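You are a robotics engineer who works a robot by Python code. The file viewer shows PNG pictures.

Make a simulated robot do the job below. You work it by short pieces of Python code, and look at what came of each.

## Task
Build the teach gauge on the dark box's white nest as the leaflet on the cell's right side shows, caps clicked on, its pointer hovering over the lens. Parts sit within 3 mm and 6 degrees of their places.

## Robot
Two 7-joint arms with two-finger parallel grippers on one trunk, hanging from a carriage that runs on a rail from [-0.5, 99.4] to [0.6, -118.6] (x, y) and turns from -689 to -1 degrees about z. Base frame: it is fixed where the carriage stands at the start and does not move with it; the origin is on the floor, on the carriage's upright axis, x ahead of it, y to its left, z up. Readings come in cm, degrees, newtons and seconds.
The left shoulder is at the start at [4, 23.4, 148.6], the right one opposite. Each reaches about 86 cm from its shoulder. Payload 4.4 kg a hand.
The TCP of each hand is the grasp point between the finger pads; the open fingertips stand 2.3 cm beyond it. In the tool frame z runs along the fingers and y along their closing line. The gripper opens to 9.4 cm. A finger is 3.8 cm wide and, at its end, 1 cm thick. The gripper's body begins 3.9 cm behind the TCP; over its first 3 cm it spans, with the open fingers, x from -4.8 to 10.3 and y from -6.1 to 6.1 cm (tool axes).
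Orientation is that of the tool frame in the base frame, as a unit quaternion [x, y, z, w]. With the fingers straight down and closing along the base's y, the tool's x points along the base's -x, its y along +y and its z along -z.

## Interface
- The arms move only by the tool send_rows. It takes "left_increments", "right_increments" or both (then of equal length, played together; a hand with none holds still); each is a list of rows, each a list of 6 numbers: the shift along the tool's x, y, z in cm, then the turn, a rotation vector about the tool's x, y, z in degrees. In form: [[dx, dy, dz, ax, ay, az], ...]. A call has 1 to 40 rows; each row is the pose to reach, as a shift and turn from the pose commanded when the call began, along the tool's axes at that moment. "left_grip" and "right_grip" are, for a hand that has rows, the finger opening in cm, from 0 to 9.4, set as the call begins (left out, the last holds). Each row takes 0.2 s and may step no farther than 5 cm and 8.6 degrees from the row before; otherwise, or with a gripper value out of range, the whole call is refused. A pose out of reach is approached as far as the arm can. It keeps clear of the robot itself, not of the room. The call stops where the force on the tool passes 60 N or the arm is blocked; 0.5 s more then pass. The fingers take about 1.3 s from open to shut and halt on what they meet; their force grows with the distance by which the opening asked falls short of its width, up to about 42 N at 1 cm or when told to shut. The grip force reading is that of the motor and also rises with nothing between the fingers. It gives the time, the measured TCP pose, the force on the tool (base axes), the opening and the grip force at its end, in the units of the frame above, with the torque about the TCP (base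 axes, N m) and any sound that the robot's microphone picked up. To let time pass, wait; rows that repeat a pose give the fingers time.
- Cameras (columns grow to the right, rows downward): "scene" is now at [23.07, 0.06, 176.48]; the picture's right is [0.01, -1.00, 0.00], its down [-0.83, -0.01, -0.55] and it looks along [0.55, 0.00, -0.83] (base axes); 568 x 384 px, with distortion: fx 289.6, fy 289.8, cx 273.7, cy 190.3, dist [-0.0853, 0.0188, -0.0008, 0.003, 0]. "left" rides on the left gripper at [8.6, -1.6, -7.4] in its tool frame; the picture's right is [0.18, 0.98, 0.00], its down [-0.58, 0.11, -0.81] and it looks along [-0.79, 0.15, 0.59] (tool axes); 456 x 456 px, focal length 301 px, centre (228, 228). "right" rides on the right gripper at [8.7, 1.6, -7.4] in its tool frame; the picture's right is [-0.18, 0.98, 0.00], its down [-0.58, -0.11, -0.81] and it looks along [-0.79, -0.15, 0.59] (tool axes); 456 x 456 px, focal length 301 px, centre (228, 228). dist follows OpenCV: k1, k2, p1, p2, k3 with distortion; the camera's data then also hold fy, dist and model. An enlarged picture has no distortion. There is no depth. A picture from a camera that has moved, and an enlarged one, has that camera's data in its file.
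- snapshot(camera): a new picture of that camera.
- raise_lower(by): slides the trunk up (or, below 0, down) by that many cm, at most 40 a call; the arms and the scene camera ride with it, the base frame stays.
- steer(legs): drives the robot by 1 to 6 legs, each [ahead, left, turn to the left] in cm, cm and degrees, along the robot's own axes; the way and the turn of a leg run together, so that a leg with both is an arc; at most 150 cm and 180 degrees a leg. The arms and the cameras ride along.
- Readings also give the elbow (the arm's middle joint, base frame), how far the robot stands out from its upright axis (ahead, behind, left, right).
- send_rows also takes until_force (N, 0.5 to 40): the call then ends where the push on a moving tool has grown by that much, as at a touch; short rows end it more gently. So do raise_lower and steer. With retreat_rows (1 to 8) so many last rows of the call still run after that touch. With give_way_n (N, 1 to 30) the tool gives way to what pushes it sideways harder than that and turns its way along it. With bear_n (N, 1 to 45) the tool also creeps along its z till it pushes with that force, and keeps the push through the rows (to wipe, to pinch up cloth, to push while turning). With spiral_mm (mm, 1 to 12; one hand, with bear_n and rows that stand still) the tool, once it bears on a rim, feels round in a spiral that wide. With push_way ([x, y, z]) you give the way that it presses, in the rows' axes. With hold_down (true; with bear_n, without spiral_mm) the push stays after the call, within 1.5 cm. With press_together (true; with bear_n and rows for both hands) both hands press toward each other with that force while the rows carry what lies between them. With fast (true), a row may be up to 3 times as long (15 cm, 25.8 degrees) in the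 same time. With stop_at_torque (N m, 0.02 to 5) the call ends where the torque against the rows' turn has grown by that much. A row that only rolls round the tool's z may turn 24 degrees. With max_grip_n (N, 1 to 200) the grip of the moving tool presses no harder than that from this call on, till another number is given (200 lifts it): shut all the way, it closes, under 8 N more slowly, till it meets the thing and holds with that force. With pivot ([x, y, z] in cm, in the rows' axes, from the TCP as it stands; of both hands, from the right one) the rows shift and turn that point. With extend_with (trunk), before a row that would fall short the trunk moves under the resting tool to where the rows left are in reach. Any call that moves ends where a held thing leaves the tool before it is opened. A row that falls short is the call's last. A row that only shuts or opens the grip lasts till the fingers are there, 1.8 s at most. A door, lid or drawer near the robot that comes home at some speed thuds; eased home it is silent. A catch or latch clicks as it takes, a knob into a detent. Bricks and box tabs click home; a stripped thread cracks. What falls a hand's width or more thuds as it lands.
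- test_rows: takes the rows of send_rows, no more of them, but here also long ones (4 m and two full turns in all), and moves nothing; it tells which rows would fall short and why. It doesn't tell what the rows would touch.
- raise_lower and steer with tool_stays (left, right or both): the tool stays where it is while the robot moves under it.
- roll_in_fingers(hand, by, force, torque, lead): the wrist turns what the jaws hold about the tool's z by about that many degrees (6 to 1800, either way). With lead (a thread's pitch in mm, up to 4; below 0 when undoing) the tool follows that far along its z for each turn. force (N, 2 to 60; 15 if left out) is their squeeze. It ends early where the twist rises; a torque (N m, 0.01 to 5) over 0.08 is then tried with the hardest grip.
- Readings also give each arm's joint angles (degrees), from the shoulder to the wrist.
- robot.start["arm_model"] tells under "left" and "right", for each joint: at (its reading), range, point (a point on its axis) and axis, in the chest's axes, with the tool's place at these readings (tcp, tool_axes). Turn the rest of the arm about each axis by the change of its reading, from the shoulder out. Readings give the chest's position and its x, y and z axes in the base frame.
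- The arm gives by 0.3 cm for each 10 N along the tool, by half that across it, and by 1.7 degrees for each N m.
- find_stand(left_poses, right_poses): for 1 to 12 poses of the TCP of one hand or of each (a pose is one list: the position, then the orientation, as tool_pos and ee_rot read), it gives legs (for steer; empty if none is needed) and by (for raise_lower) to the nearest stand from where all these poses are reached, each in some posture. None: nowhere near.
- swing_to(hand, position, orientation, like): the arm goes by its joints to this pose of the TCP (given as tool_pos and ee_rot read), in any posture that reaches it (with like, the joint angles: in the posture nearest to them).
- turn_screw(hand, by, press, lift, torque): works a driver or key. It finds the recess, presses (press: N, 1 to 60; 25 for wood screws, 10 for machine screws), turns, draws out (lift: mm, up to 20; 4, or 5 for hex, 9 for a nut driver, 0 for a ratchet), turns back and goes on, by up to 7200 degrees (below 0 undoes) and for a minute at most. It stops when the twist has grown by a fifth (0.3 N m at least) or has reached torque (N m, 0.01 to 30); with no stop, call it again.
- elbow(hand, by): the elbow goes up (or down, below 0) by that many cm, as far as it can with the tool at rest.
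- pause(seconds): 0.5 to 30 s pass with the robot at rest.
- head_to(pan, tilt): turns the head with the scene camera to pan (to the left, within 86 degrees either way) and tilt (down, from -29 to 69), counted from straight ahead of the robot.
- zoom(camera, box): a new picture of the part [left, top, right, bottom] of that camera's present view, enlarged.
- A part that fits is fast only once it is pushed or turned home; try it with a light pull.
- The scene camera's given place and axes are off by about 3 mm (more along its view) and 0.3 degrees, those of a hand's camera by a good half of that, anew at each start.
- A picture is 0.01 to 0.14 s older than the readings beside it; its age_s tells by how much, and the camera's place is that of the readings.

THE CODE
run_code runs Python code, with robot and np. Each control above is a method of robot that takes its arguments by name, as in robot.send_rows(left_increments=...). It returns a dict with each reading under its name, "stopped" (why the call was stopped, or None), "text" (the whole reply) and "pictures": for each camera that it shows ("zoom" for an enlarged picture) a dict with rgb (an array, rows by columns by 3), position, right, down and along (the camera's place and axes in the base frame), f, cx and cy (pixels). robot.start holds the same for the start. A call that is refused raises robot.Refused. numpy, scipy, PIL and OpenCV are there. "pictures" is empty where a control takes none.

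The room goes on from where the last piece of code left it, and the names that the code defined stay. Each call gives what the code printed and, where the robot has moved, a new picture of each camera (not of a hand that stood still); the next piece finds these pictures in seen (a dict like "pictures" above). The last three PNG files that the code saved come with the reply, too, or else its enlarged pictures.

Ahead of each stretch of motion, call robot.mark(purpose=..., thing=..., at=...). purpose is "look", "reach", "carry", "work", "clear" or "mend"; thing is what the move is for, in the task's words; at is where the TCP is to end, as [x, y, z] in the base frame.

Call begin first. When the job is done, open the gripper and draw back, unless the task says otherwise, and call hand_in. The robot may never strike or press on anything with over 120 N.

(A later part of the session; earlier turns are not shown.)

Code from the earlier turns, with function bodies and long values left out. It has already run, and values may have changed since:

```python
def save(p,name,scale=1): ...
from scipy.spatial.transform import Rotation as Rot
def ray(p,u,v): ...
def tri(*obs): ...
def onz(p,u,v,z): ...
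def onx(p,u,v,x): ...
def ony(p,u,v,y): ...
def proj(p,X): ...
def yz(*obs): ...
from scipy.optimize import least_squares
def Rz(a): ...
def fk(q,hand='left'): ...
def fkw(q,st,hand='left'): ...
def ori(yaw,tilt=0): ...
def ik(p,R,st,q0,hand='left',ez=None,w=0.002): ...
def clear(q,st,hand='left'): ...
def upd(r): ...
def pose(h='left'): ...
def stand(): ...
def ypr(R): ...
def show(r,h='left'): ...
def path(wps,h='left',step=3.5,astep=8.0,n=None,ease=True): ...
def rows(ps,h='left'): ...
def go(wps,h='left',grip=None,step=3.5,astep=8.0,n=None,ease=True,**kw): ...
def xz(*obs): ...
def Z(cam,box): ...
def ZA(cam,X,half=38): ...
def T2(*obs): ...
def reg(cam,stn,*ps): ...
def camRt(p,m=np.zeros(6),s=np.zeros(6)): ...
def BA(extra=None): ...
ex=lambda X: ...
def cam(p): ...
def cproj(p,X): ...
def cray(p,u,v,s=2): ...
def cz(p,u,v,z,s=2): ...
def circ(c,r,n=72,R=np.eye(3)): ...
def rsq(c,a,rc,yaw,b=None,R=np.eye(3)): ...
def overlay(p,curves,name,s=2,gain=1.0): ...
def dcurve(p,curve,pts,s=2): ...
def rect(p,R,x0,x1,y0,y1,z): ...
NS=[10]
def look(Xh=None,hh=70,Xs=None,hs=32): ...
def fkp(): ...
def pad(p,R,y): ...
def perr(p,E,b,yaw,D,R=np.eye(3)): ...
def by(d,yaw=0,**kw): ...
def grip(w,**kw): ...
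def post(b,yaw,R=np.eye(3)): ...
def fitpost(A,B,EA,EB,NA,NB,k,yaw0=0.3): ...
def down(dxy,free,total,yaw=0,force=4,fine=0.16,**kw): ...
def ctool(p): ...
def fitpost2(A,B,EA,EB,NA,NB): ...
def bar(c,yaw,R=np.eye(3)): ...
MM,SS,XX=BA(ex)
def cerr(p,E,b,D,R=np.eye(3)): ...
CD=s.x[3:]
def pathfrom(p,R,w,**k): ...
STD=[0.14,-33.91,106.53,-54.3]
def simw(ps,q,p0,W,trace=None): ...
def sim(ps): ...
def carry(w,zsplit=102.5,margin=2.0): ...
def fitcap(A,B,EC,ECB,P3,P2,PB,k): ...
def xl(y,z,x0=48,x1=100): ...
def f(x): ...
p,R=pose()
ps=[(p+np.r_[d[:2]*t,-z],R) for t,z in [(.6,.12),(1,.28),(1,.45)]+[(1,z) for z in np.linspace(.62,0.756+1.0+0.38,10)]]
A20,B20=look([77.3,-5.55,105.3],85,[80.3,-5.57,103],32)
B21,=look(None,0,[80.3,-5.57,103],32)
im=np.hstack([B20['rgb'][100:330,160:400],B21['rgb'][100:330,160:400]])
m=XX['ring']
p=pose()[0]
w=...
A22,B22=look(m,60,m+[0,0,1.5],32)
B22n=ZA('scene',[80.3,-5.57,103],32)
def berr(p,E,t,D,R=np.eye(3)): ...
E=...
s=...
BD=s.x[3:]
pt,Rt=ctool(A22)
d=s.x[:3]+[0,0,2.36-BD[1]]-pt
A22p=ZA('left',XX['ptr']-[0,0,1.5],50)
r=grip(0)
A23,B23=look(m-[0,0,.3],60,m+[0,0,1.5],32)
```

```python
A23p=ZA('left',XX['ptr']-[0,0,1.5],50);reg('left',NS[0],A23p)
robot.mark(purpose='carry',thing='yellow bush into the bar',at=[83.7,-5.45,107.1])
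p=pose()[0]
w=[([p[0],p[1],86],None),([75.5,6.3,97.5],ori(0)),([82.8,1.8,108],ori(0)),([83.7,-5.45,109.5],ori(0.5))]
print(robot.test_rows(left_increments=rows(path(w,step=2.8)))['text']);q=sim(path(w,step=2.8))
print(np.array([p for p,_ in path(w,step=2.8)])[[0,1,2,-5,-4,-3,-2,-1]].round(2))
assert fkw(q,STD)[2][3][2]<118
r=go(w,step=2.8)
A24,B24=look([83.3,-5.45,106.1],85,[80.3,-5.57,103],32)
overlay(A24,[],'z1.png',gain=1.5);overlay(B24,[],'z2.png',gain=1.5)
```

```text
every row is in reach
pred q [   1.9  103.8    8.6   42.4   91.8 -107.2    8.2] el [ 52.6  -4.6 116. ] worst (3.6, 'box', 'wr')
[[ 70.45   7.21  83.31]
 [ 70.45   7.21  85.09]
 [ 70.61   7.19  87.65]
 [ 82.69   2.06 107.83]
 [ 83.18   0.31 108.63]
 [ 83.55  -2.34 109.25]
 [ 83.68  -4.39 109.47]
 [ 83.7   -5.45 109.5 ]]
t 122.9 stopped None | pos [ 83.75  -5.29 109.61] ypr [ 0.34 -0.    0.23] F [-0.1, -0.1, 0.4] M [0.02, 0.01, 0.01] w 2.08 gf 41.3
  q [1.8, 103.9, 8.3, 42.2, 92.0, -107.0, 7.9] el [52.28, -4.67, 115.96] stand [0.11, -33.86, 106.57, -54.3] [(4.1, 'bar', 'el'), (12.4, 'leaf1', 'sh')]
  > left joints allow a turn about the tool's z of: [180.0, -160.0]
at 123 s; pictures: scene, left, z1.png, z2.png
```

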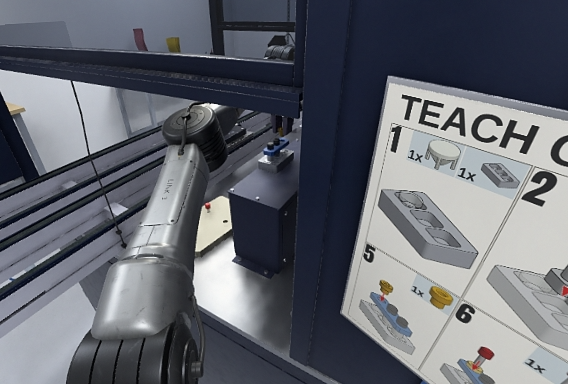

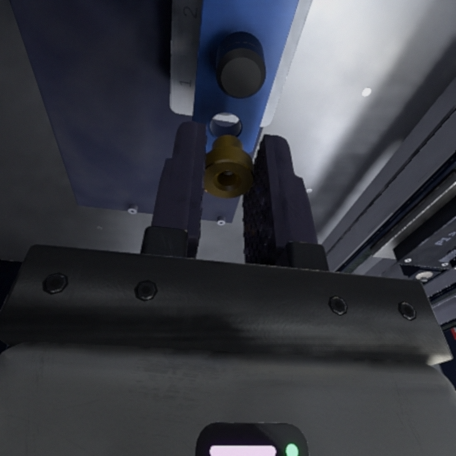

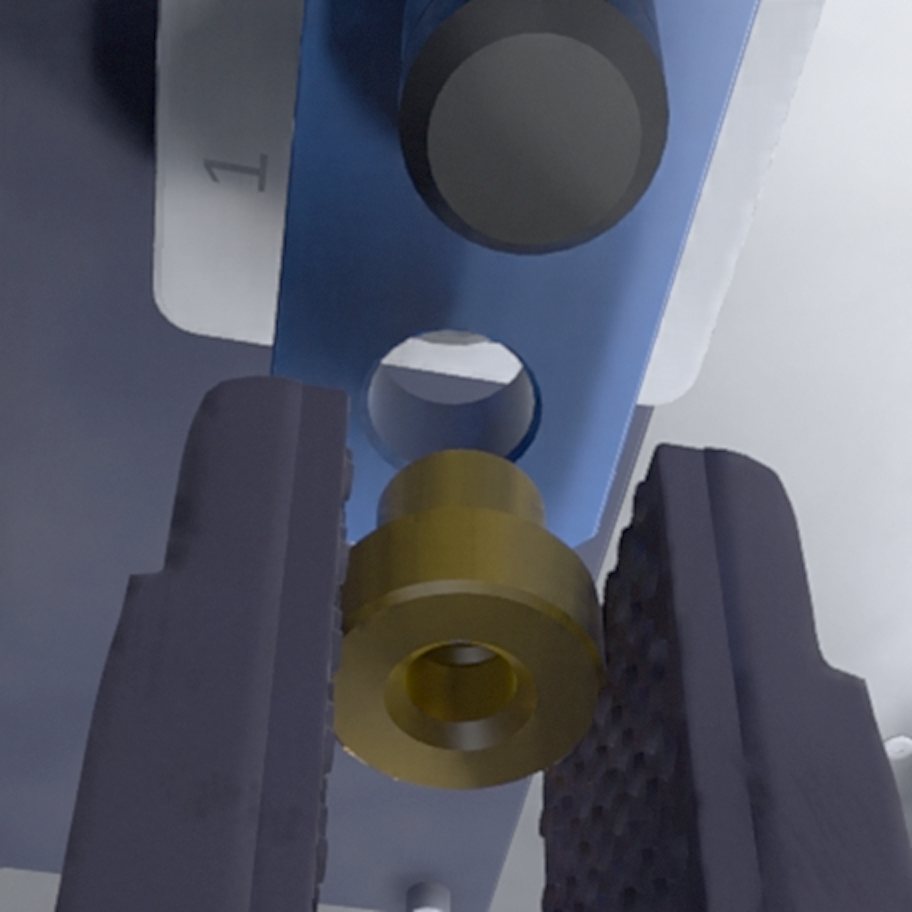

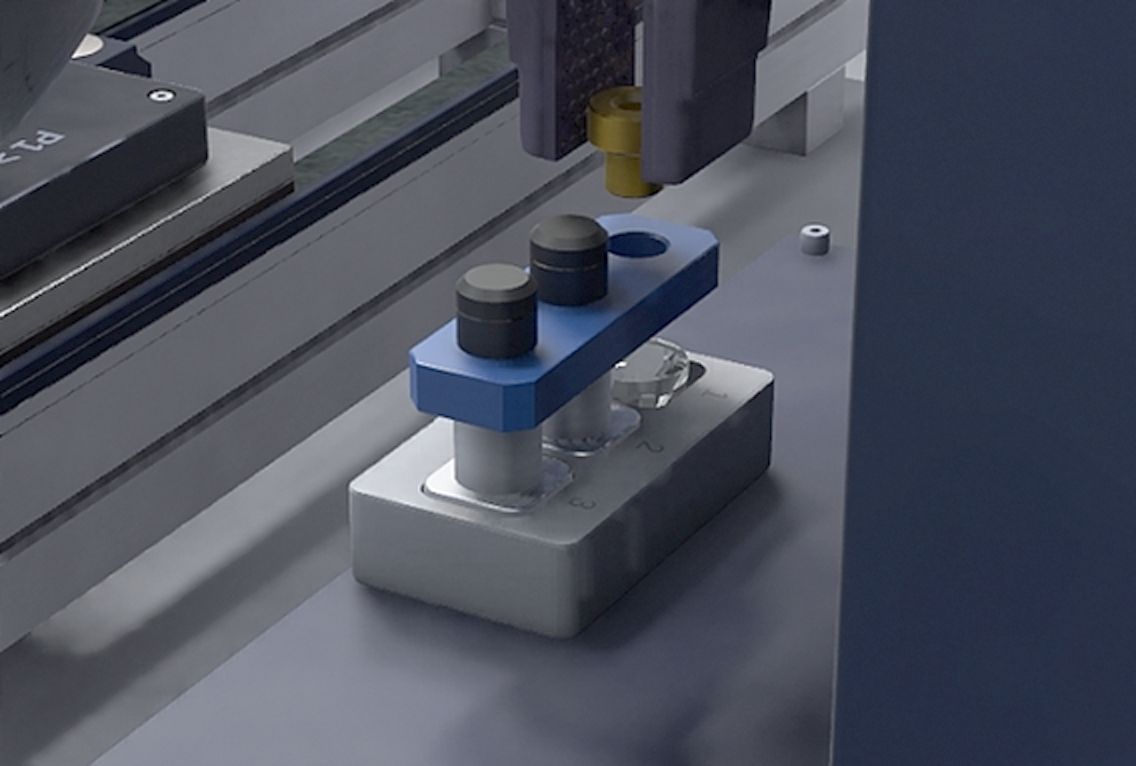

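```python
A,B=A24,B24;pt,Rt=ctool(A)
E=dict(t=[(463,592),(599,690),(463,788),(370,765),(560,756),(385,610)],c=[(463,579),(550,605),(380,596)],b=[(463,504),(395,516),(350,545),(535,522),(585,570)],i=[(385,695),(538,697),(462,750),(462,640)],j=[(406,682),(518,684),(461,722)])
def f(x):
    SS[B['stn']]=np.r_[x[:3],0,0,0];h=x[3:6];t=x[6:9];M=Rot.from_rotvec(np.radians([x[9],x[10],0])).as_matrix();L,rs=x[11:13];cp=np.r_[x[13:15],h[2]+CD[0]]
    e=berr(A,E,t,BD,M)+berr(B,dict(c=[(588,103)],t=[(610,90),(635,86)],b=[(589,138),(610,150),(635,154)]),t,BD,M)
    sb=circ(t-M[:,2]*L,rs,R=M)
    e+=list(dcurve(A,sb,[(462,449),(420,458),(388,483),(505,459),(535,486)]))+list(dcurve(B,sb,[(606,187),(618,194),(635,197),(655,193)]))
    e+=list(dcurve(A,circ(h,.762),[(362,403),(543,407),(453,329),(400,343),(510,349),(385,457),(522,455)]))
    e+=list(dcurve(B,circ(h,.762),[(670,244),(637,231),(637,257),(612,236)]))
    e+=list(dcurve(A,circ(cp,CD[2]),[(428,140),(641,135),(537,33),(532,243)]))+list(cproj(B,cp)[0]*2-[569,227])
    return e+list(x[:3]/.15)+[x[9]/.5,x[10]/.5,(t[2]-pt[2]+1.45)/.08]
s=least_squares(f,np.r_[0,0,0,83.8,-5.35,104.7,pt-[0,0,1.45],0,0,2.0,.68,80.55,-5.4]);x=s.x;f(x)
M=Rot.from_rotvec(np.radians([x[9],x[10],0])).as_matrix()
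d=x[3:6]-(x[6:9]-M[:,2]*x[11]);seat=x[8]-BD[1]-x[5];print(x.round(3).tolist(),s.fun.std(),np.abs(s.fun).max(),d,seat,(Rt.T@(x[6:9]-pt)).round(2))
zn=x[5]-3.376
eL=[cz(A,u,v,zn-.05) for u,v in [(158,3),(153,285)]];eR=[cz(A,u,v,zn-.05) for u,v in [(824,3),(697,375)]]
print('big hole off the nest line',x[4]-np.mean([np.polyval(np.polyfit([e[0][0],e[1][0]],[e[0][1],e[1][1]],1),x[3]) for e in (eL,eR)]))
```

```text
[0.061, 0.069, -0.091, 83.756, -5.307, 104.855, 83.862, -5.201, 108.266, -0.396, 0.69, 2.031, 0.703, 80.555, -5.346] 1.5537658557363987 4.391843313380727 [-0.08161563 -0.09273004 -1.38042322] 2.5426882947271423 [0.02 0.09 1.34]
big hole off the nest line -0.010306839730951367
at 123 s; pictures: none, as the robot has not moved
```

```python
XU=x.copy()
r=by([d[0],d[1],-1.1],n=4)
A25,B25=look([83.6,-5.4,105.5],50,[80.3,-5.57,103],32)
overlay(A25,[],'z1.png',gain=1.5);save({'rgb':255*(B25['rgb'][50:170,250:400]/255.)**(1/1.5)},'z2.png',6)
```

```text
t 123.9 stopped None | pos [ 83.66  -5.63 108.6 ] ypr [ 0.34 -0.    0.11] F [0.5, 0.0, -0.5] M [0.01, -0.02, -0.03] w 2.08 gf 41.8
  q [5.0, 102.2, 6.9, 44.3, 90.1, -107.1, 9.1] el [52.48, -3.96, 115.34] stand [0.1, -33.85, 106.57, -54.3] [(5.1, 'bar', 'el'), (12.4, 'leaf1', 'sh')]
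  > left joints allow a turn about the tool's z of: [180.0, -160.0]
at 124 s; pictures: scene, left, z1.png, z2.png
```

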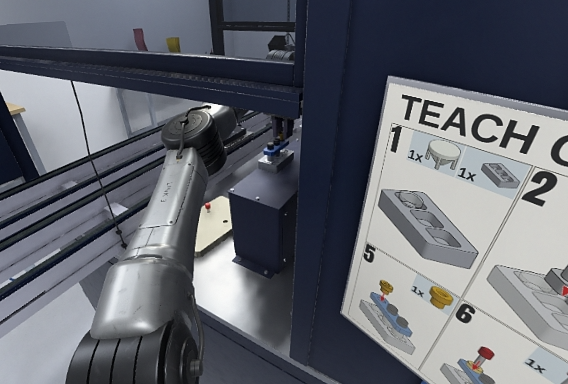

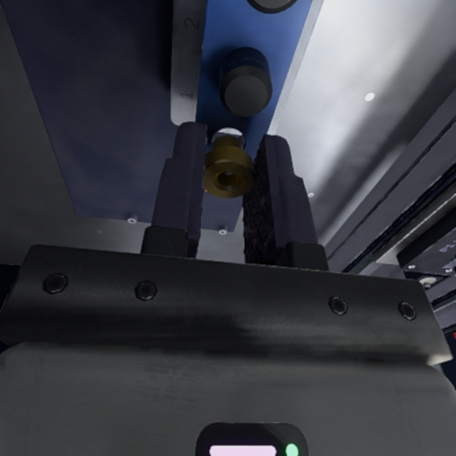

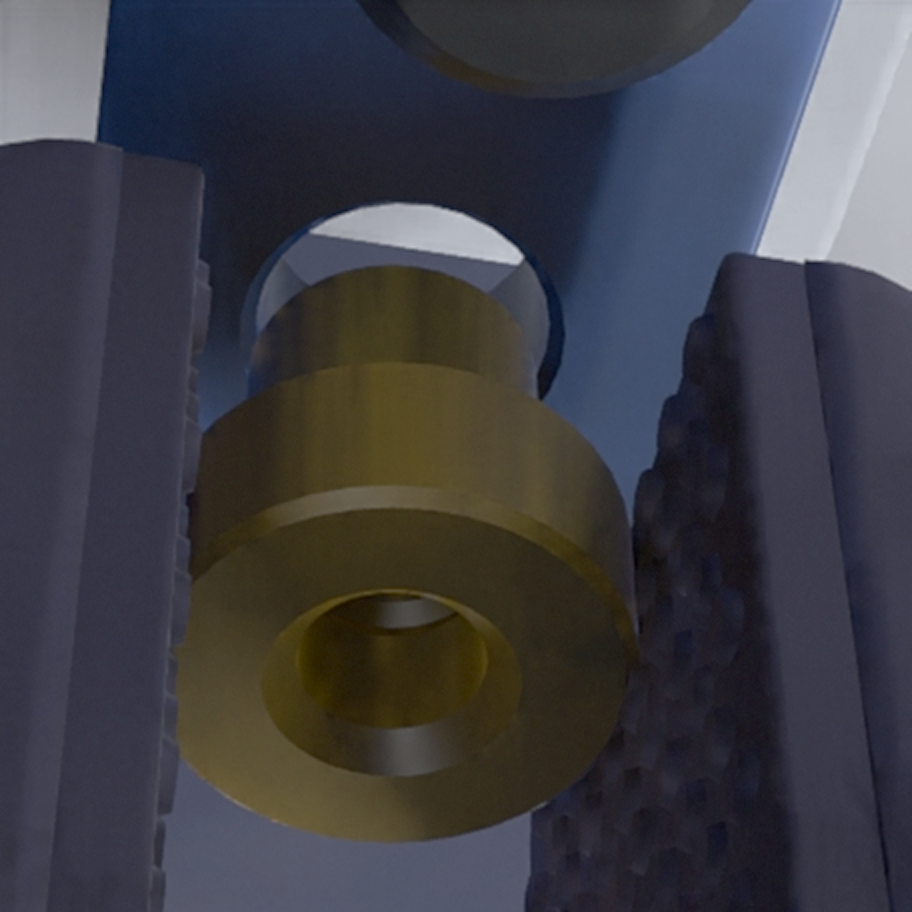

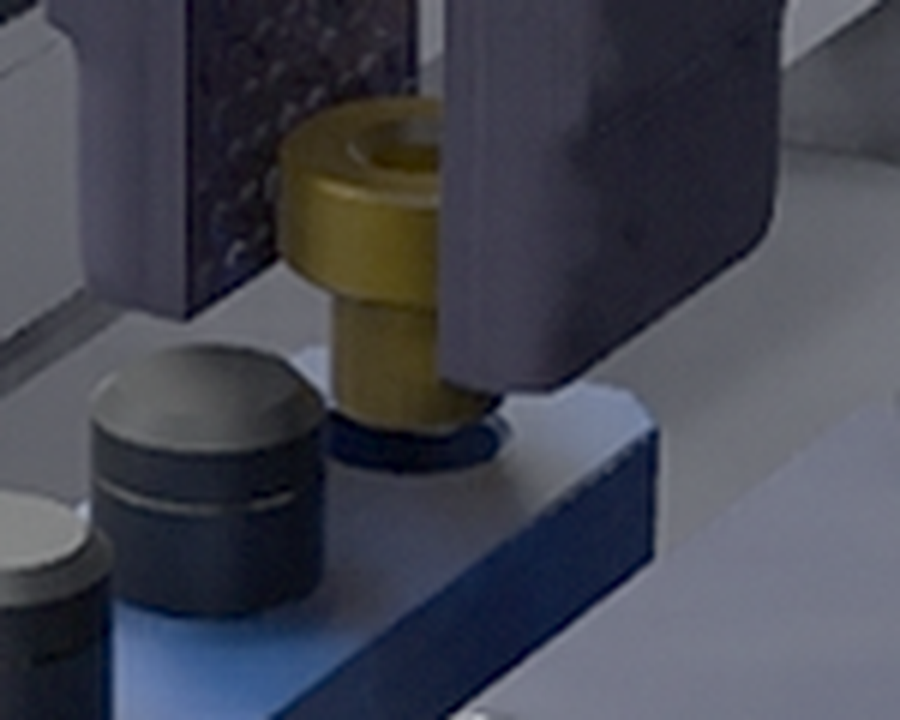

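```python
A,B=A25,B25;pt,Rt=ctool(A)
cb=lambda P:[((u/6+250)*2,(v/6+50)*2) for u,v in P]
E=dict(t=[(393,508),(627,670),(393,842),(230,798),(560,792),(260,537)],c=[(393,486),(550,535),(260,511)],b=[(393,361),(280,383),(210,428),(520,393),(600,462)],i=[(261,682),(522,684),(392,777),(392,589)],j=[(298,660),(487,660),(392,729)])
def f(x):
    SS[B['stn']]=np.r_[x[:3],0,0,0];h=x[3:6];t=x[6:9];M=Rot.from_rotvec(np.radians([x[9],x[10],0])).as_matrix();L,rs=x[11:13]
    e=berr(A,E,t,BD,M)+[2*v for v in berr(B,dict(c=cb([(278,160),(400,198)]),t=cb([(340,108),(410,98)]),b=cb([(283,260),(340,295),(420,305)])),t,BD,M)]
    sb=circ(t-M[:,2]*L,rs,R=M)
    e+=list(dcurve(A,sb,[(393,266),(320,281),(265,328),(470,284),(520,330)]))+list(2*dcurve(B,sb,cb([(331,400),(370,426),(420,434),(480,420),(502,398)])))
    e+=list(dcurve(A,circ(h,.762),[(240,330),(566,335),(402,201),(310,225),(500,233),(546,398)]))
    e+=list(2*dcurve(B,circ(h,.762),cb([(511,436),(418,474),(345,461),(485,462)])))
    return e+list(x[:3]/.15)+[x[9]/.5,x[10]/.5,(t[2]-pt[2]+1.38)/.05]
s=least_squares(f,np.r_[0,0,0,83.8,-5.35,104.8,pt-[0,0,1.4],0,0,2.0,.68]);x=s.x;f(x)
M=Rot.from_rotvec(np.radians([x[9],x[10],0])).as_matrix()
d=x[3:6]-(x[6:9]-M[:,2]*x[11]);seat=x[8]-BD[1]-x[5];print(x.round(3).tolist(),s.fun.std(),np.abs(s.fun).max(),d,seat)
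assert np.abs(d[:2]).max()<.12 and s.fun.std()<2.5
print(fkp());p,R=pose()
ps=[(p+np.r_[d[:2],-z],R) for z in np.linspace(.08,seat+.06,11)]
r=robot.send_rows(left_increments=rows(ps),until_force=3);show(r);print(fkp(),pose()[0]-p)
A26,B26=look([83.6,-5.4,105.3],60,[80.3,-5.57,103],32)
overlay(A26,[],'z1.png',gain=1.5);overlay(B26,[],'z2.png',gain=1.5)
```

```text
[0.138, -0.069, -0.313, 83.577, -5.559, 104.714, 83.688, -5.598, 107.04, 0.024, 0.635, 2.071, 0.687] 2.971725894057161 9.352366355479152 [-0.08812689  0.03796433 -0.25533776] 1.4572102092322154
Traceback (most recent call last):
  File "code69", line 16, in <module>
    assert np.abs(d[:2]).max()<.12 and s.fun.std()<2.5
           ^^^^^^^^^^^^^^^^^^^^^^^^^^^^^^^^^^^^^^^^^^^
AssertionError
at 124 s; pictures: none, as the robot has not moved
```

```python
d=np.array([-0.045,0.04]);print(fkp());p,R=pose()
ps=[(p+np.r_[d[:2],-z],R) for z in np.linspace(.08,seat+.08,11)]
r=robot.send_rows(left_increments=rows(ps),until_force=3);show(r);print(fkp(),pose()[0]-p)
A26,B26=look([83.6,-5.4,105.3],60,[80.3,-5.57,103],32)
overlay(A26,[],'z1.png',gain=1.5);overlay(B26,[],'z2.png',gain=1.5)
```

```text
[ 83.8   -5.8  108.46]
t 126.9 stopped stopped in row 11 (left hand): the force on the tool changed by as much as was asked; the commanded pose now lies on the row's line, as far along as the tool got | pos [ 83.66  -5.37 107.19] ypr [ 0.34 -0.    0.11] F [0.0, 0.1, 1.4] M [0.02, 0.02, 0.0] w 2.08 gf 42.0
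  q [9.5, 100.1, 4.8, 46.1, 87.3, -107.3, 9.8] el [52.44, -3.55, 113.8] stand [0.11, -33.85, 106.56, -54.3] [(6.4, 'bar', 'el'), (11.4, 'box', 'el')]
  > left joints allow a turn about the tool's z of: [180.0, -160.0]
  > stopped in row 11 (left hand): the force on the tool changed by as much as was asked; the commanded pose now lies on the row's line, as far along as the tool got
[ 83.78  -5.7  107.17] [ 0.    0.26 -1.41]
at 127 s; pictures: scene, left, z1.png, z2.png
```

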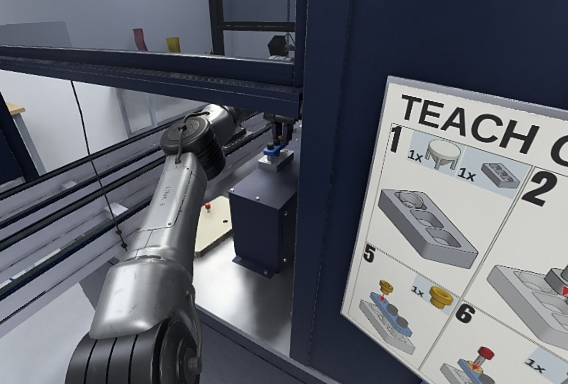

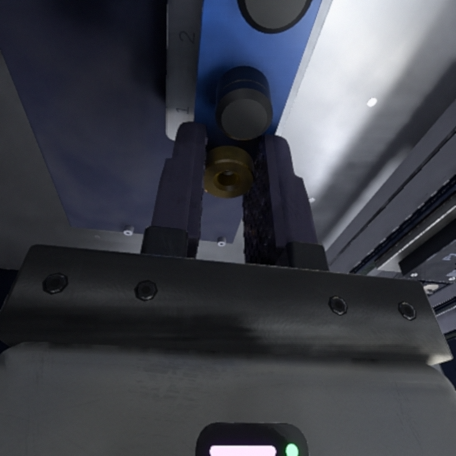

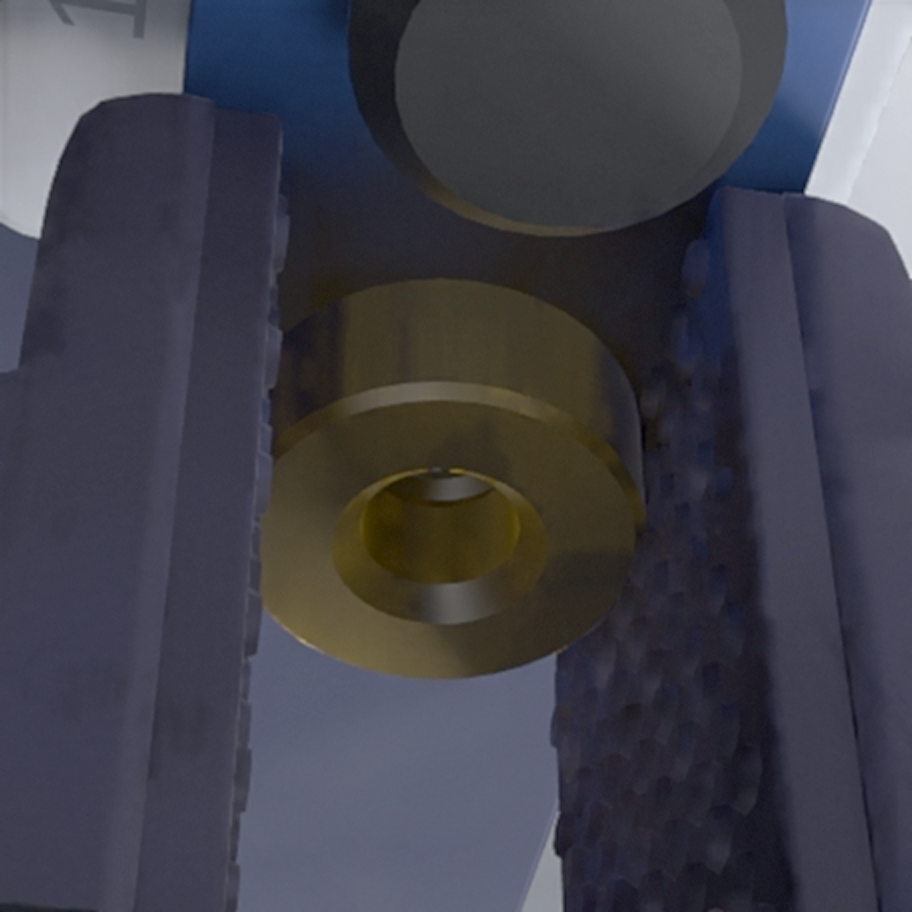

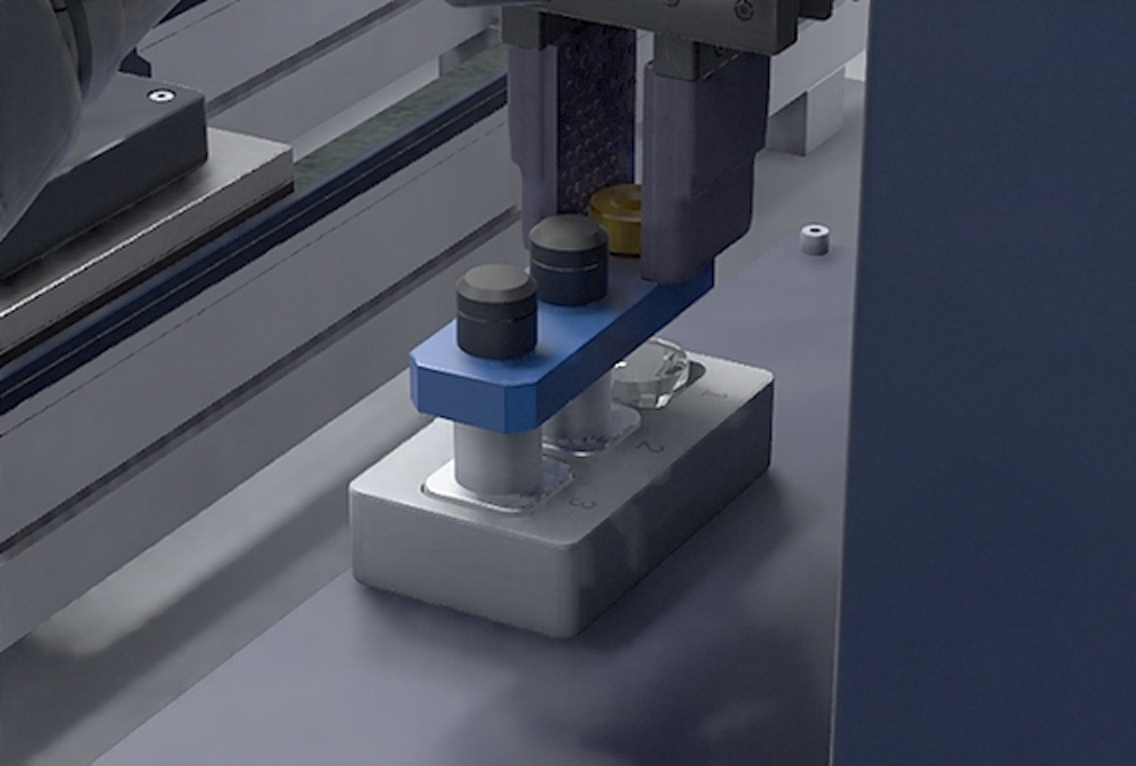

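```python
robot.mark(purpose='clear',thing='yellow bush',at=[83.7,-5.4,109])
r=grip(3.7)
m=XX['ptr']
robot.mark(purpose='reach',thing='red pointer',at=[float(m[0]),float(m[1]),83.9])
p=pose()[0]
w=[([p[0],p[1],108.9],None),([p[0],-2.8,109.1],ori(0)),([82.2,3,107.5],ori(0)),([74.5,11.5,97],ori(0)),([m[0],m[1]-.05,87.3],ori(0))]
print(robot.test_rows(left_increments=rows(path(w,step=2.8)))['text']);sim(path(w,step=2.8))
print(np.array([p for p,_ in path(w,step=2.8)])[:5].round(2))
```

```text
t 127.9 stopped None | pos [ 83.66  -5.37 107.18] ypr [ 0.34 -0.    0.11] F [-0.1, 0.2, 0.6] M [-0.02, -0.01, 0.02] w 3.65 gf 0.0
  q [9.5, 100.1, 4.8, 46.1, 87.3, -107.3, 9.8] el [52.44, -3.55, 113.8] stand [0.11, -33.85, 106.57, -54.3] [(6.4, 'bar', 'el'), (11.5, 'box', 'el')]
  > left_mean force: [0.22, -0.17, 0.41]
  > right_mean force: [-0.19, 0.24, -0.04]
  > left joints allow a turn about the tool's z of: [180.0, -160.0]
every row is in reach
pred q [ 88.3 120.4 -95.9  62.7  94.1 -83.9  -3.7] el [ 39.5   9.5 106.7] worst (5.0, 'bar', 'el')
[[ 83.66  -5.37 108.32]
 [ 83.66  -4.84 109.02]
 [ 83.6   -1.85 109.04]
 [ 83.02   0.77 108.42]
 [ 82.19   3.02 107.49]]
at 128 s; pictures: scene, left
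```

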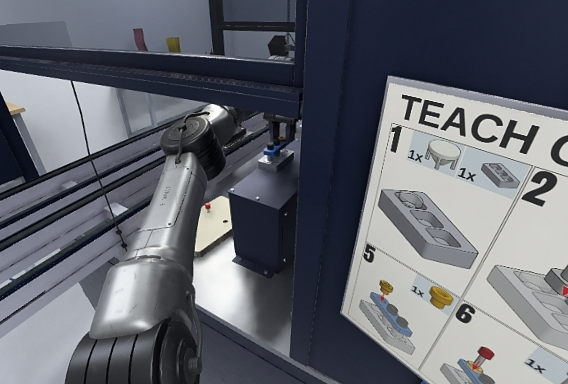

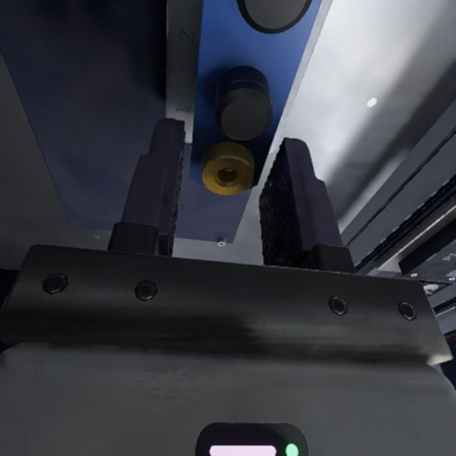

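```python
r=go(w,step=2.8)
A27,B27=look(m-[0,0,1.3],60,m,32)
B27n=ZA('scene',[80.3,-5.57,103],32);reg('scene',NS[0],B27n)
save(A27,'z1.png',2);save({'rgb':B27['rgb'][150:280,220:350]},'z2.png',6);save(B27n,'z3.png',2)
```

```text
t 131.6 stopped None | pos [71.53 14.89 87.28] ypr [-0.    0.11 -0.34] F [-0.3, -0.3, 0.3] M [0.04, 0.02, -0.02] w 3.65 gf 0.0
  q [80.2, 120.0, -96.6, 62.7, 101.7, -79.1, -4.5] el [39.74, 9.36, 109.29] stand [0.14, -33.81, 106.62, -54.3] [(5.7, 'cable', 'fa'), (10.5, 'conv', 'wr')]
  > left joints allow a turn about the tool's z of: [160.0, -180.0]
at 132 s; pictures: scene, left, z1.png, z2.png, z3.png
```

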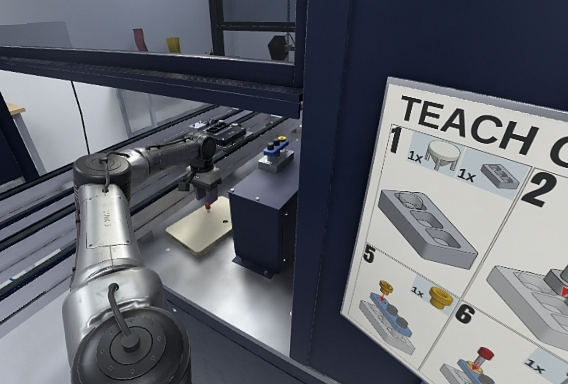

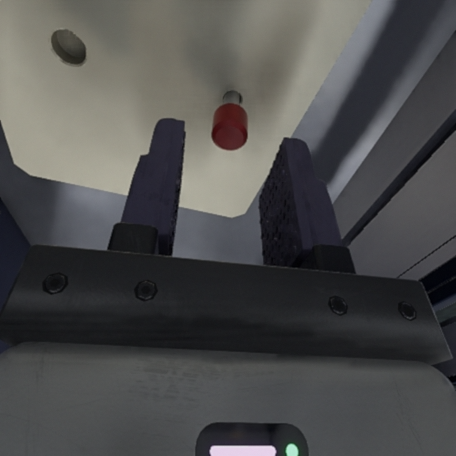

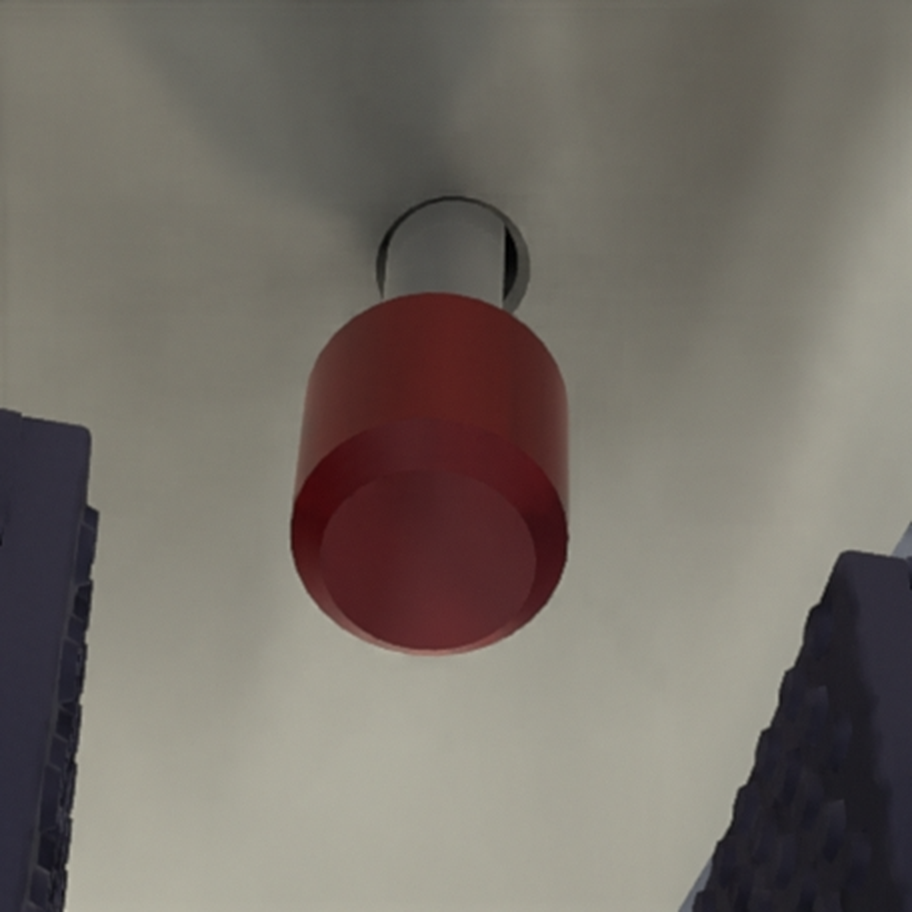

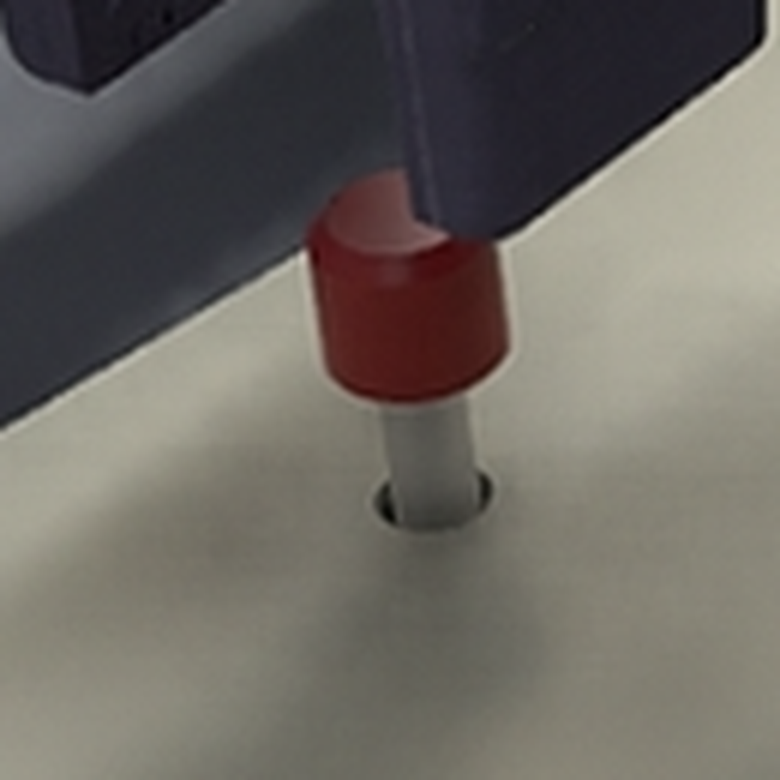

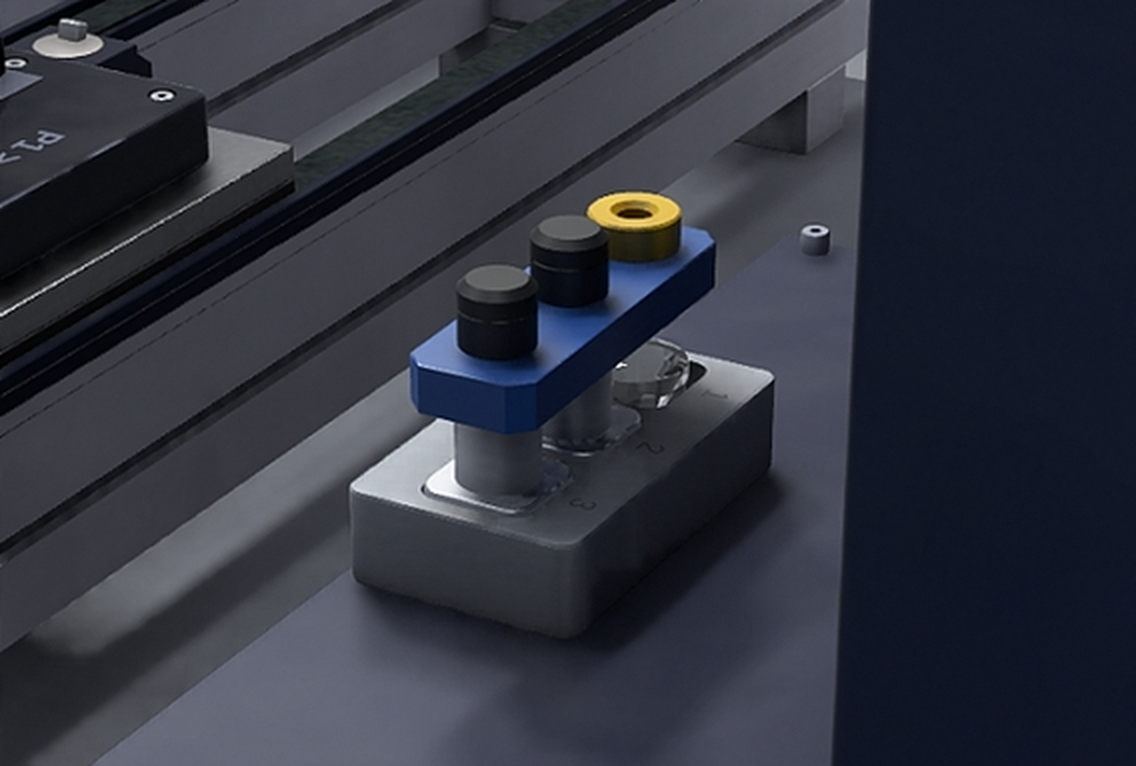

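```python
E27=dict(b=[(440,292),(370,308),(320,356),(510,314),(557,365)],c=[(291,535),(568,542),(432,421),(350,443),(515,447),(320,608),(535,613),(430,656)],t=[(320,560),(537,563),(430,470),(428,650)])
E22=dict(b=[(480,341),(400,359),(320,408),(287,465),(560,361)],c=[(332,650),(657,580),(550,505),(450,526),(370,577),(360,698)],t=[(376,665),(629,615),(540,559),(465,721),(430,591),(580,685)])
cb=lambda P:[((u/6+220)*2,(v/6+150)*2) for u,v in P]
EB=dict(b=cb([(324,358),(360,393),(410,403),(470,387),(511,340)]),c=cb([(307,238),(400,286)]),t=cb([(400,170),(400,253),(326,220)]))
def f(x):
    SS[B27['stn']]=np.r_[x[:3],0,0,0];SS[A22p['stn']]=np.r_[x[3:6],0,0,0];b=x[6:9];M=Rot.from_rotvec(np.radians([x[9],x[10],0])).as_matrix();D=x[11:15];hc=circ(x[15:18],x[18])
    e=cerr(A27,E27,b,D,M)+cerr(A22p,E22,b,D,M)+cerr(B27,EB,b,D,M)
    e+=list(dcurve(A27,hc,[(376,265),(530,266),(453,196),(400,216),(508,216),(515,310)]))+list(dcurve(A22p,hc,[(286,280),(465,235),(400,190),(320,220),(310,317),(452,273)]))+list(dcurve(B27,hc,cb([(375,503),(494,492),(425,533)])))
    return e+list(x[:3]/.15)+list(x[3:6]/.12)+[(x[17]-79.72)/.08,(x[12]-.9)/.02]
s=least_squares(f,np.r_[np.zeros(6),71.5,15.1,81.4,2,0,1.6,.9,.7,.2,71.5,15.2,79.72,.55]);x=s.x;f(x);print(x.round(3).tolist(),s.fun.std())
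QD=x[11:15];XP=x.copy();pt,Rt=ctool(A27);print(pt,ypr(Rt))
```

```text
[-0.066, -0.057, -0.116, -0.103, 0.02, 0.005, 71.377, 15.021, 81.506, 1.722, -0.236, 1.541, 0.849, 0.658, 0.195, 71.414, 15.142, 79.697, 0.539] 0.8823957748843789
[71.4060564  14.81773852 87.1553847 ] [ 0.04  0.18 -0.3 ]
at 132 s; pictures: none, as the robot has not moved
```

```python
d=np.array([XP[6],15.12,XP[8]+2.55])-pt;print(d)
r=go([(pose()[0]+d,ori(0))],step=1.5);assert r['stopped'] is None
r=grip(0)
p=pose()[0]
w=[([p[0],p[1],88.5],None),([75,10,99.5],ori(0)),([81.8,2.0,110],ori(0)),([83.7,-5.4,112.6],ori(0.5))]
print(robot.test_rows(left_increments=rows(path(w,step=2.8)))['text']);q=sim(path(w,step=2.8))
print(np.array([p for p,_ in path(w,step=2.8)]).round(2))
A28,=look(XP[6:9]+[0,0,.3],60);overlay(A28,[],'z1.png',gain=1.4)
```

```text
[-0.02879106  0.30226148 -3.09902003]
t 132.9 stopped None | pos [71.42 15.2  84.07] ypr [-0.    0.11 -0.34] F [-0.8, -1.3, 0.3] M [-0.01, -0.01, -0.02] w 3.65 gf 0.0
  q [83.1, 119.0, -102.5, 61.3, 102.4, -75.6, -5.4] el [40.43, 8.89, 107.85] stand [0.14, -33.82, 106.62, -54.3] [(5.9, 'cable', 'fa'), (7.8, 'conv', 'wr')]
  > left joints allow a turn about the tool's z of: [160.0, -180.0]
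t 133.9 stopped None | pos [71.43 15.21 84.08] ypr [0.12 0.34 0.23] F [0.0, -0.5, 0.2] M [0.0, -0.01, 0.0] w 1.56 gf 42.2
  q [82.8, 118.9, -102.4, 61.4, 102.1, -75.7, -5.2] el [40.22, 9.05, 108.08] stand [0.15, -33.81, 106.62, -54.3] [(5.9, 'cable', 'fa'), (7.9, 'conv', 'wr')]
  > left_mean force: [0.03, -0.02, -0.22]
  > right_mean force: [-0.07, 0.03, 0.03]
  > left joints allow a turn about the tool's z of: [160.0, -180.0]
every row is in reach
pred q [  -6.6  107.4   15.2   36.3   93.9 -108.7    5. ] el [ 52.9  -6.3 118.1] worst (2.1, 'bar', 'el')
[[ 71.43  15.21  85.  ]
 [ 71.43  15.21  86.8 ]
 [ 71.46  15.16  89.36]
 [ 71.87  14.53  91.8 ]
 [ 72.64  13.39  94.17]
 [ 73.6   11.97  96.45]
 [ 74.61  10.53  98.64]
 [ 75.6    9.27 100.75]
 [ 76.84   8.01 102.9 ]
 [ 78.21   6.7  105.01]
 [ 79.59   5.28 106.98]
 [ 80.84   3.71 108.68]
 [ 81.82   1.95 110.03]
 [ 82.57  -0.16 111.09]
 [ 83.2   -2.66 111.96]
 [ 83.55  -4.47 112.42]
 [ 83.7   -5.4  112.6 ]]
at 134 s; pictures: scene, left, z1.png
```

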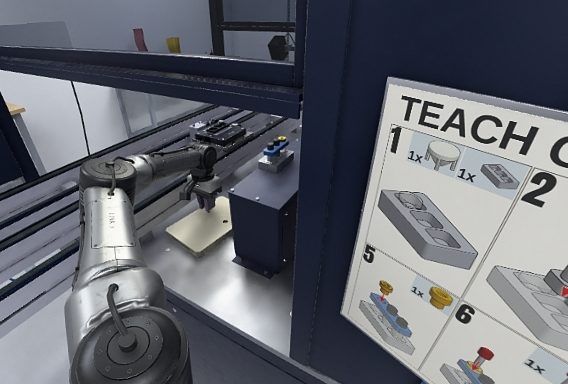

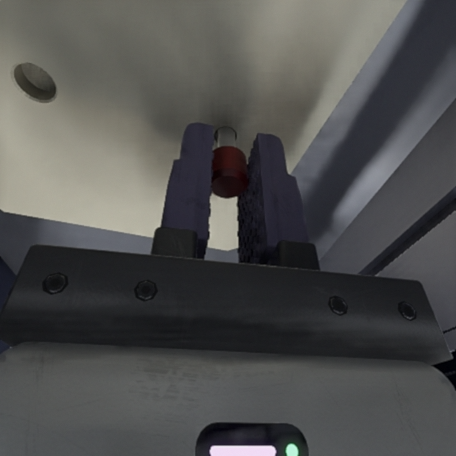

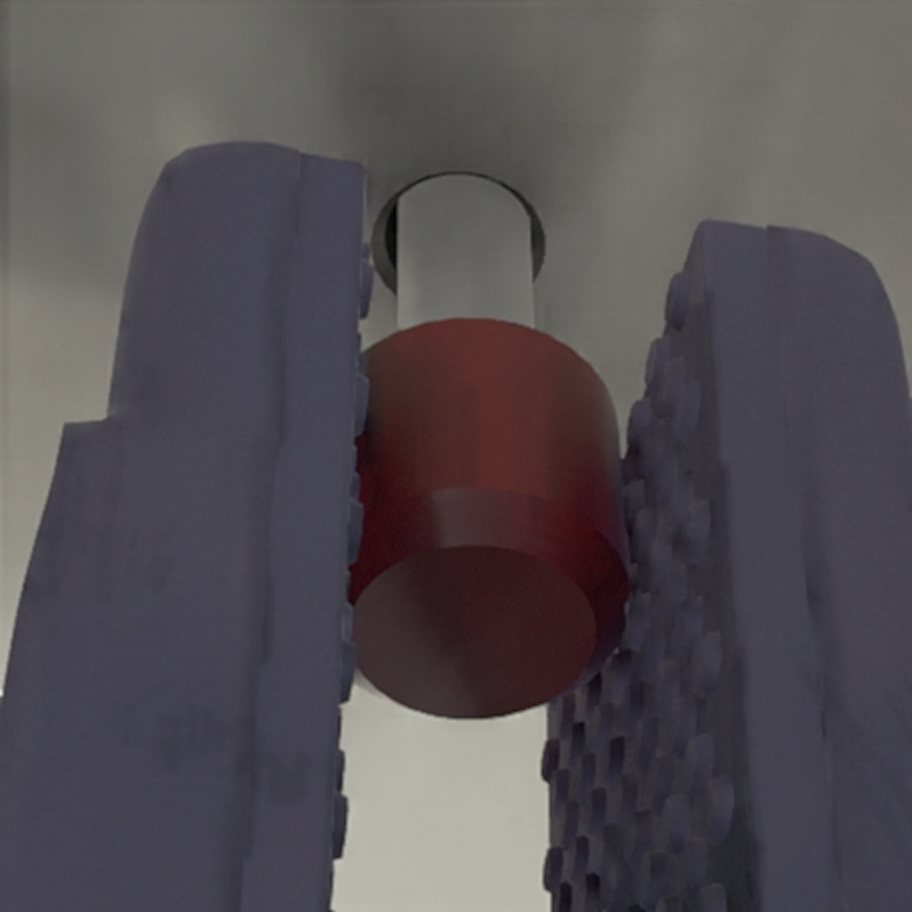

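```python
robot.mark(purpose='carry',thing='red pointer into the bush',at=[83.7,-5.4,108.2])
ps=path(w,step=2.8)
r=robot.send_rows(left_increments=rows(ps[:12]));show(r)
p=pose()[0]
A29,B29=look(p-[0,0,3.8],60,p-[0,0,3.8],32)
overlay(A29,[],'z1.png',gain=1.4);save({'rgb':B29['rgb'][120:260,215:355]},'z2.png',6)
sim(ps[12:])
```

```text
t 136.8 stopped None | pos [ 80.79   3.57 108.69] ypr [ 0.11 -0.46 -0.  ] F [-0.7, 0.5, 0.5] M [-0.04, 0.01, -0.01] w 1.56 gf 41.8
  q [33.4, 105.6, -23.3, 42.1, 90.7, -106.5, -1.0] el [49.49, -0.09, 115.4] stand [0.2, -33.77, 106.52, -54.2] [(4.7, 'bar', 'el'), (12.4, 'leaf1', 'sh')]
  > left joints allow a turn about the tool's z of: [170.0, -170.0]
pred q [  -8.   106.4   20.9   35.9   89.7 -110.4    4.8] el [ 53.1  -6.4 117.6] worst (2.6, 'bar', 'el')
at 137 s; pictures: scene, left, z1.png, z2.png
```

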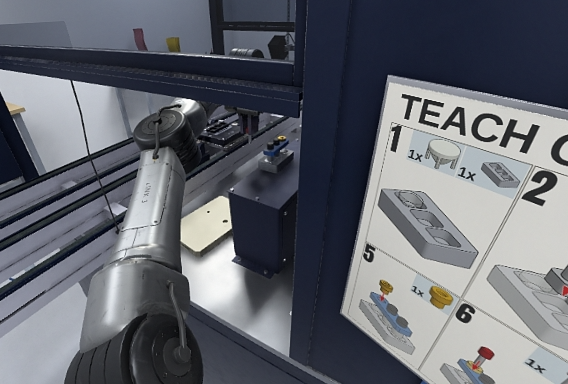

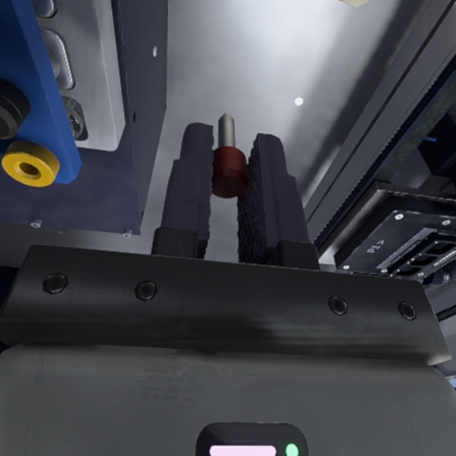

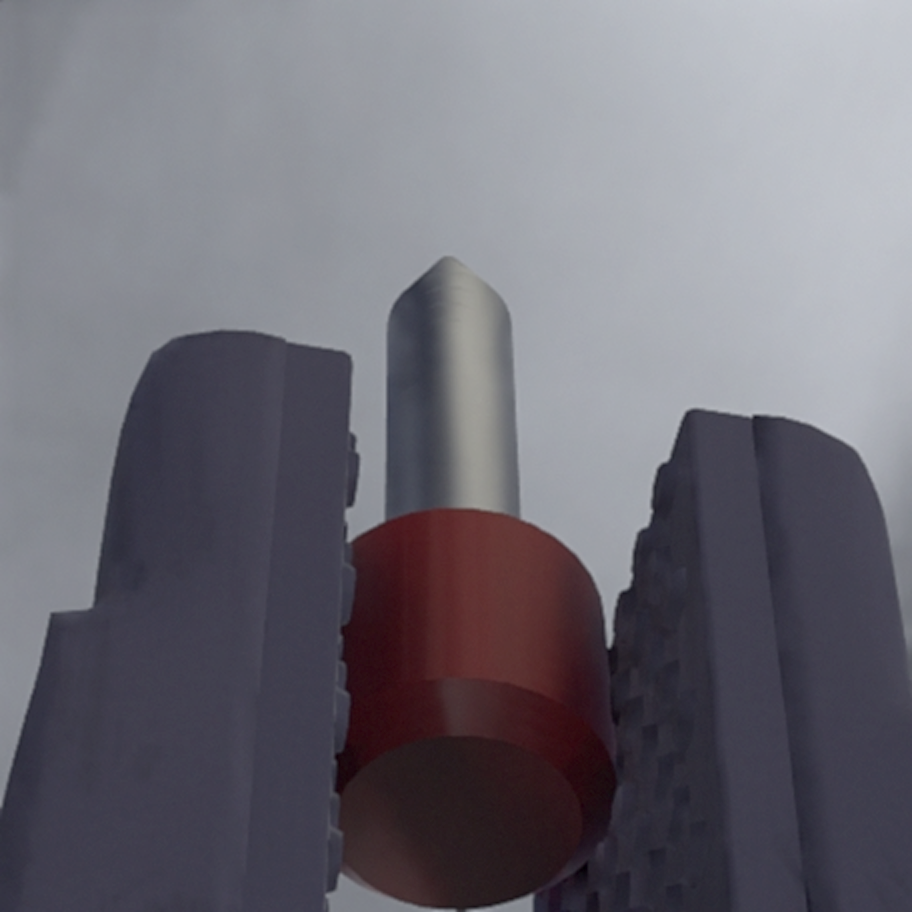

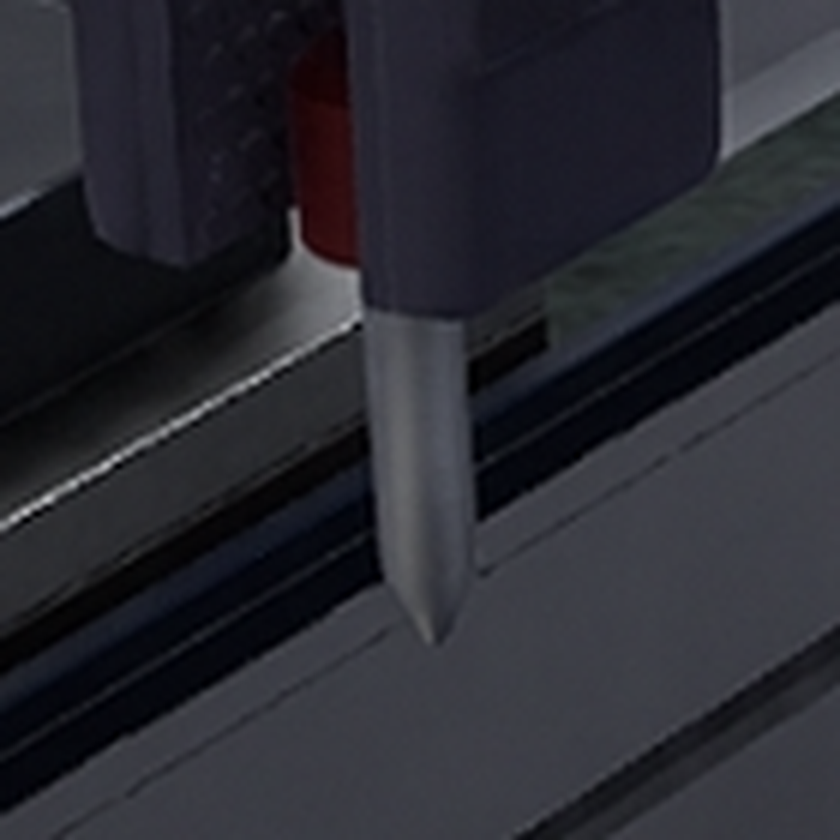

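```python
A,B=A29,B29;pt,Rt=ctool(A)
EH=dict(b=[(455,508),(395,517),(355,539),(530,522),(585,567)],c=[(460,678),(390,689),(540,695),(600,748)],t=[(461,736),(583,825),(461,907),(375,760),(370,882),(550,882),(550,765)])
cb=lambda P:[((u/6+215)*2,(v/6+120)*2) for u,v in P]
def f(x):
    SS[B['stn']]=np.r_[x[:3],0,0,0];b=x[3:6];M=Rot.from_rotvec(np.radians([x[6],x[7],0])).as_matrix();tip=b-M[:,2]*x[8]
    e=cerr(A,EH,b,QD,M)+[2*v for v in cerr(B,dict(b=cb([(300,232),(320,256),(355,268)]),c=cb([(290,75),(340,105)])),b,QD,M)]
    e+=list(cproj(A,tip)[0]*2-[449,263])+list(2*(cproj(B,tip)[0]*2-cb([(432,643)])[0]))
    ax=np.array([b,tip]);e+=list(2*dcurve(B,ax,cb([(416,325),(426,540)])))+list(dcurve(A,ax,[(449.5,325),(453,505)]))
    return e+list(x[:3]/.15)+[(b[2]-pt[2]+2.55)/.08]
s=least_squares(f,np.r_[0,0,0,pt-[0,0,2.55],0,0,3.5]);x=s.x;f(x);print(x.round(3).tolist(),s.fun.std())
M=Rot.from_rotvec(np.radians([x[6],x[7],0])).as_matrix();QL=x[8]
HB=Rt.T@(x[3:6]-pt);HT=Rt.T@(x[3:6]-M[:,2]*QL-pt);HA=Rt.T@M[:,2];print(HB,HT,HA,ypr(Rt))
```

```text
[0.077, -0.06, -0.069, 80.952, 3.699, 106.249, -0.897, -0.435, 3.576] 1.2603501803773962
[-0.05273928  0.08047053  2.60307705] [-0.05378071  0.02721856  6.17839119] [ 2.91251041e-04  1.48926964e-02 -9.99889055e-01] [ 0.11 -0.42 -0.04]
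at 137 s; pictures: none, as the robot has not moved
```

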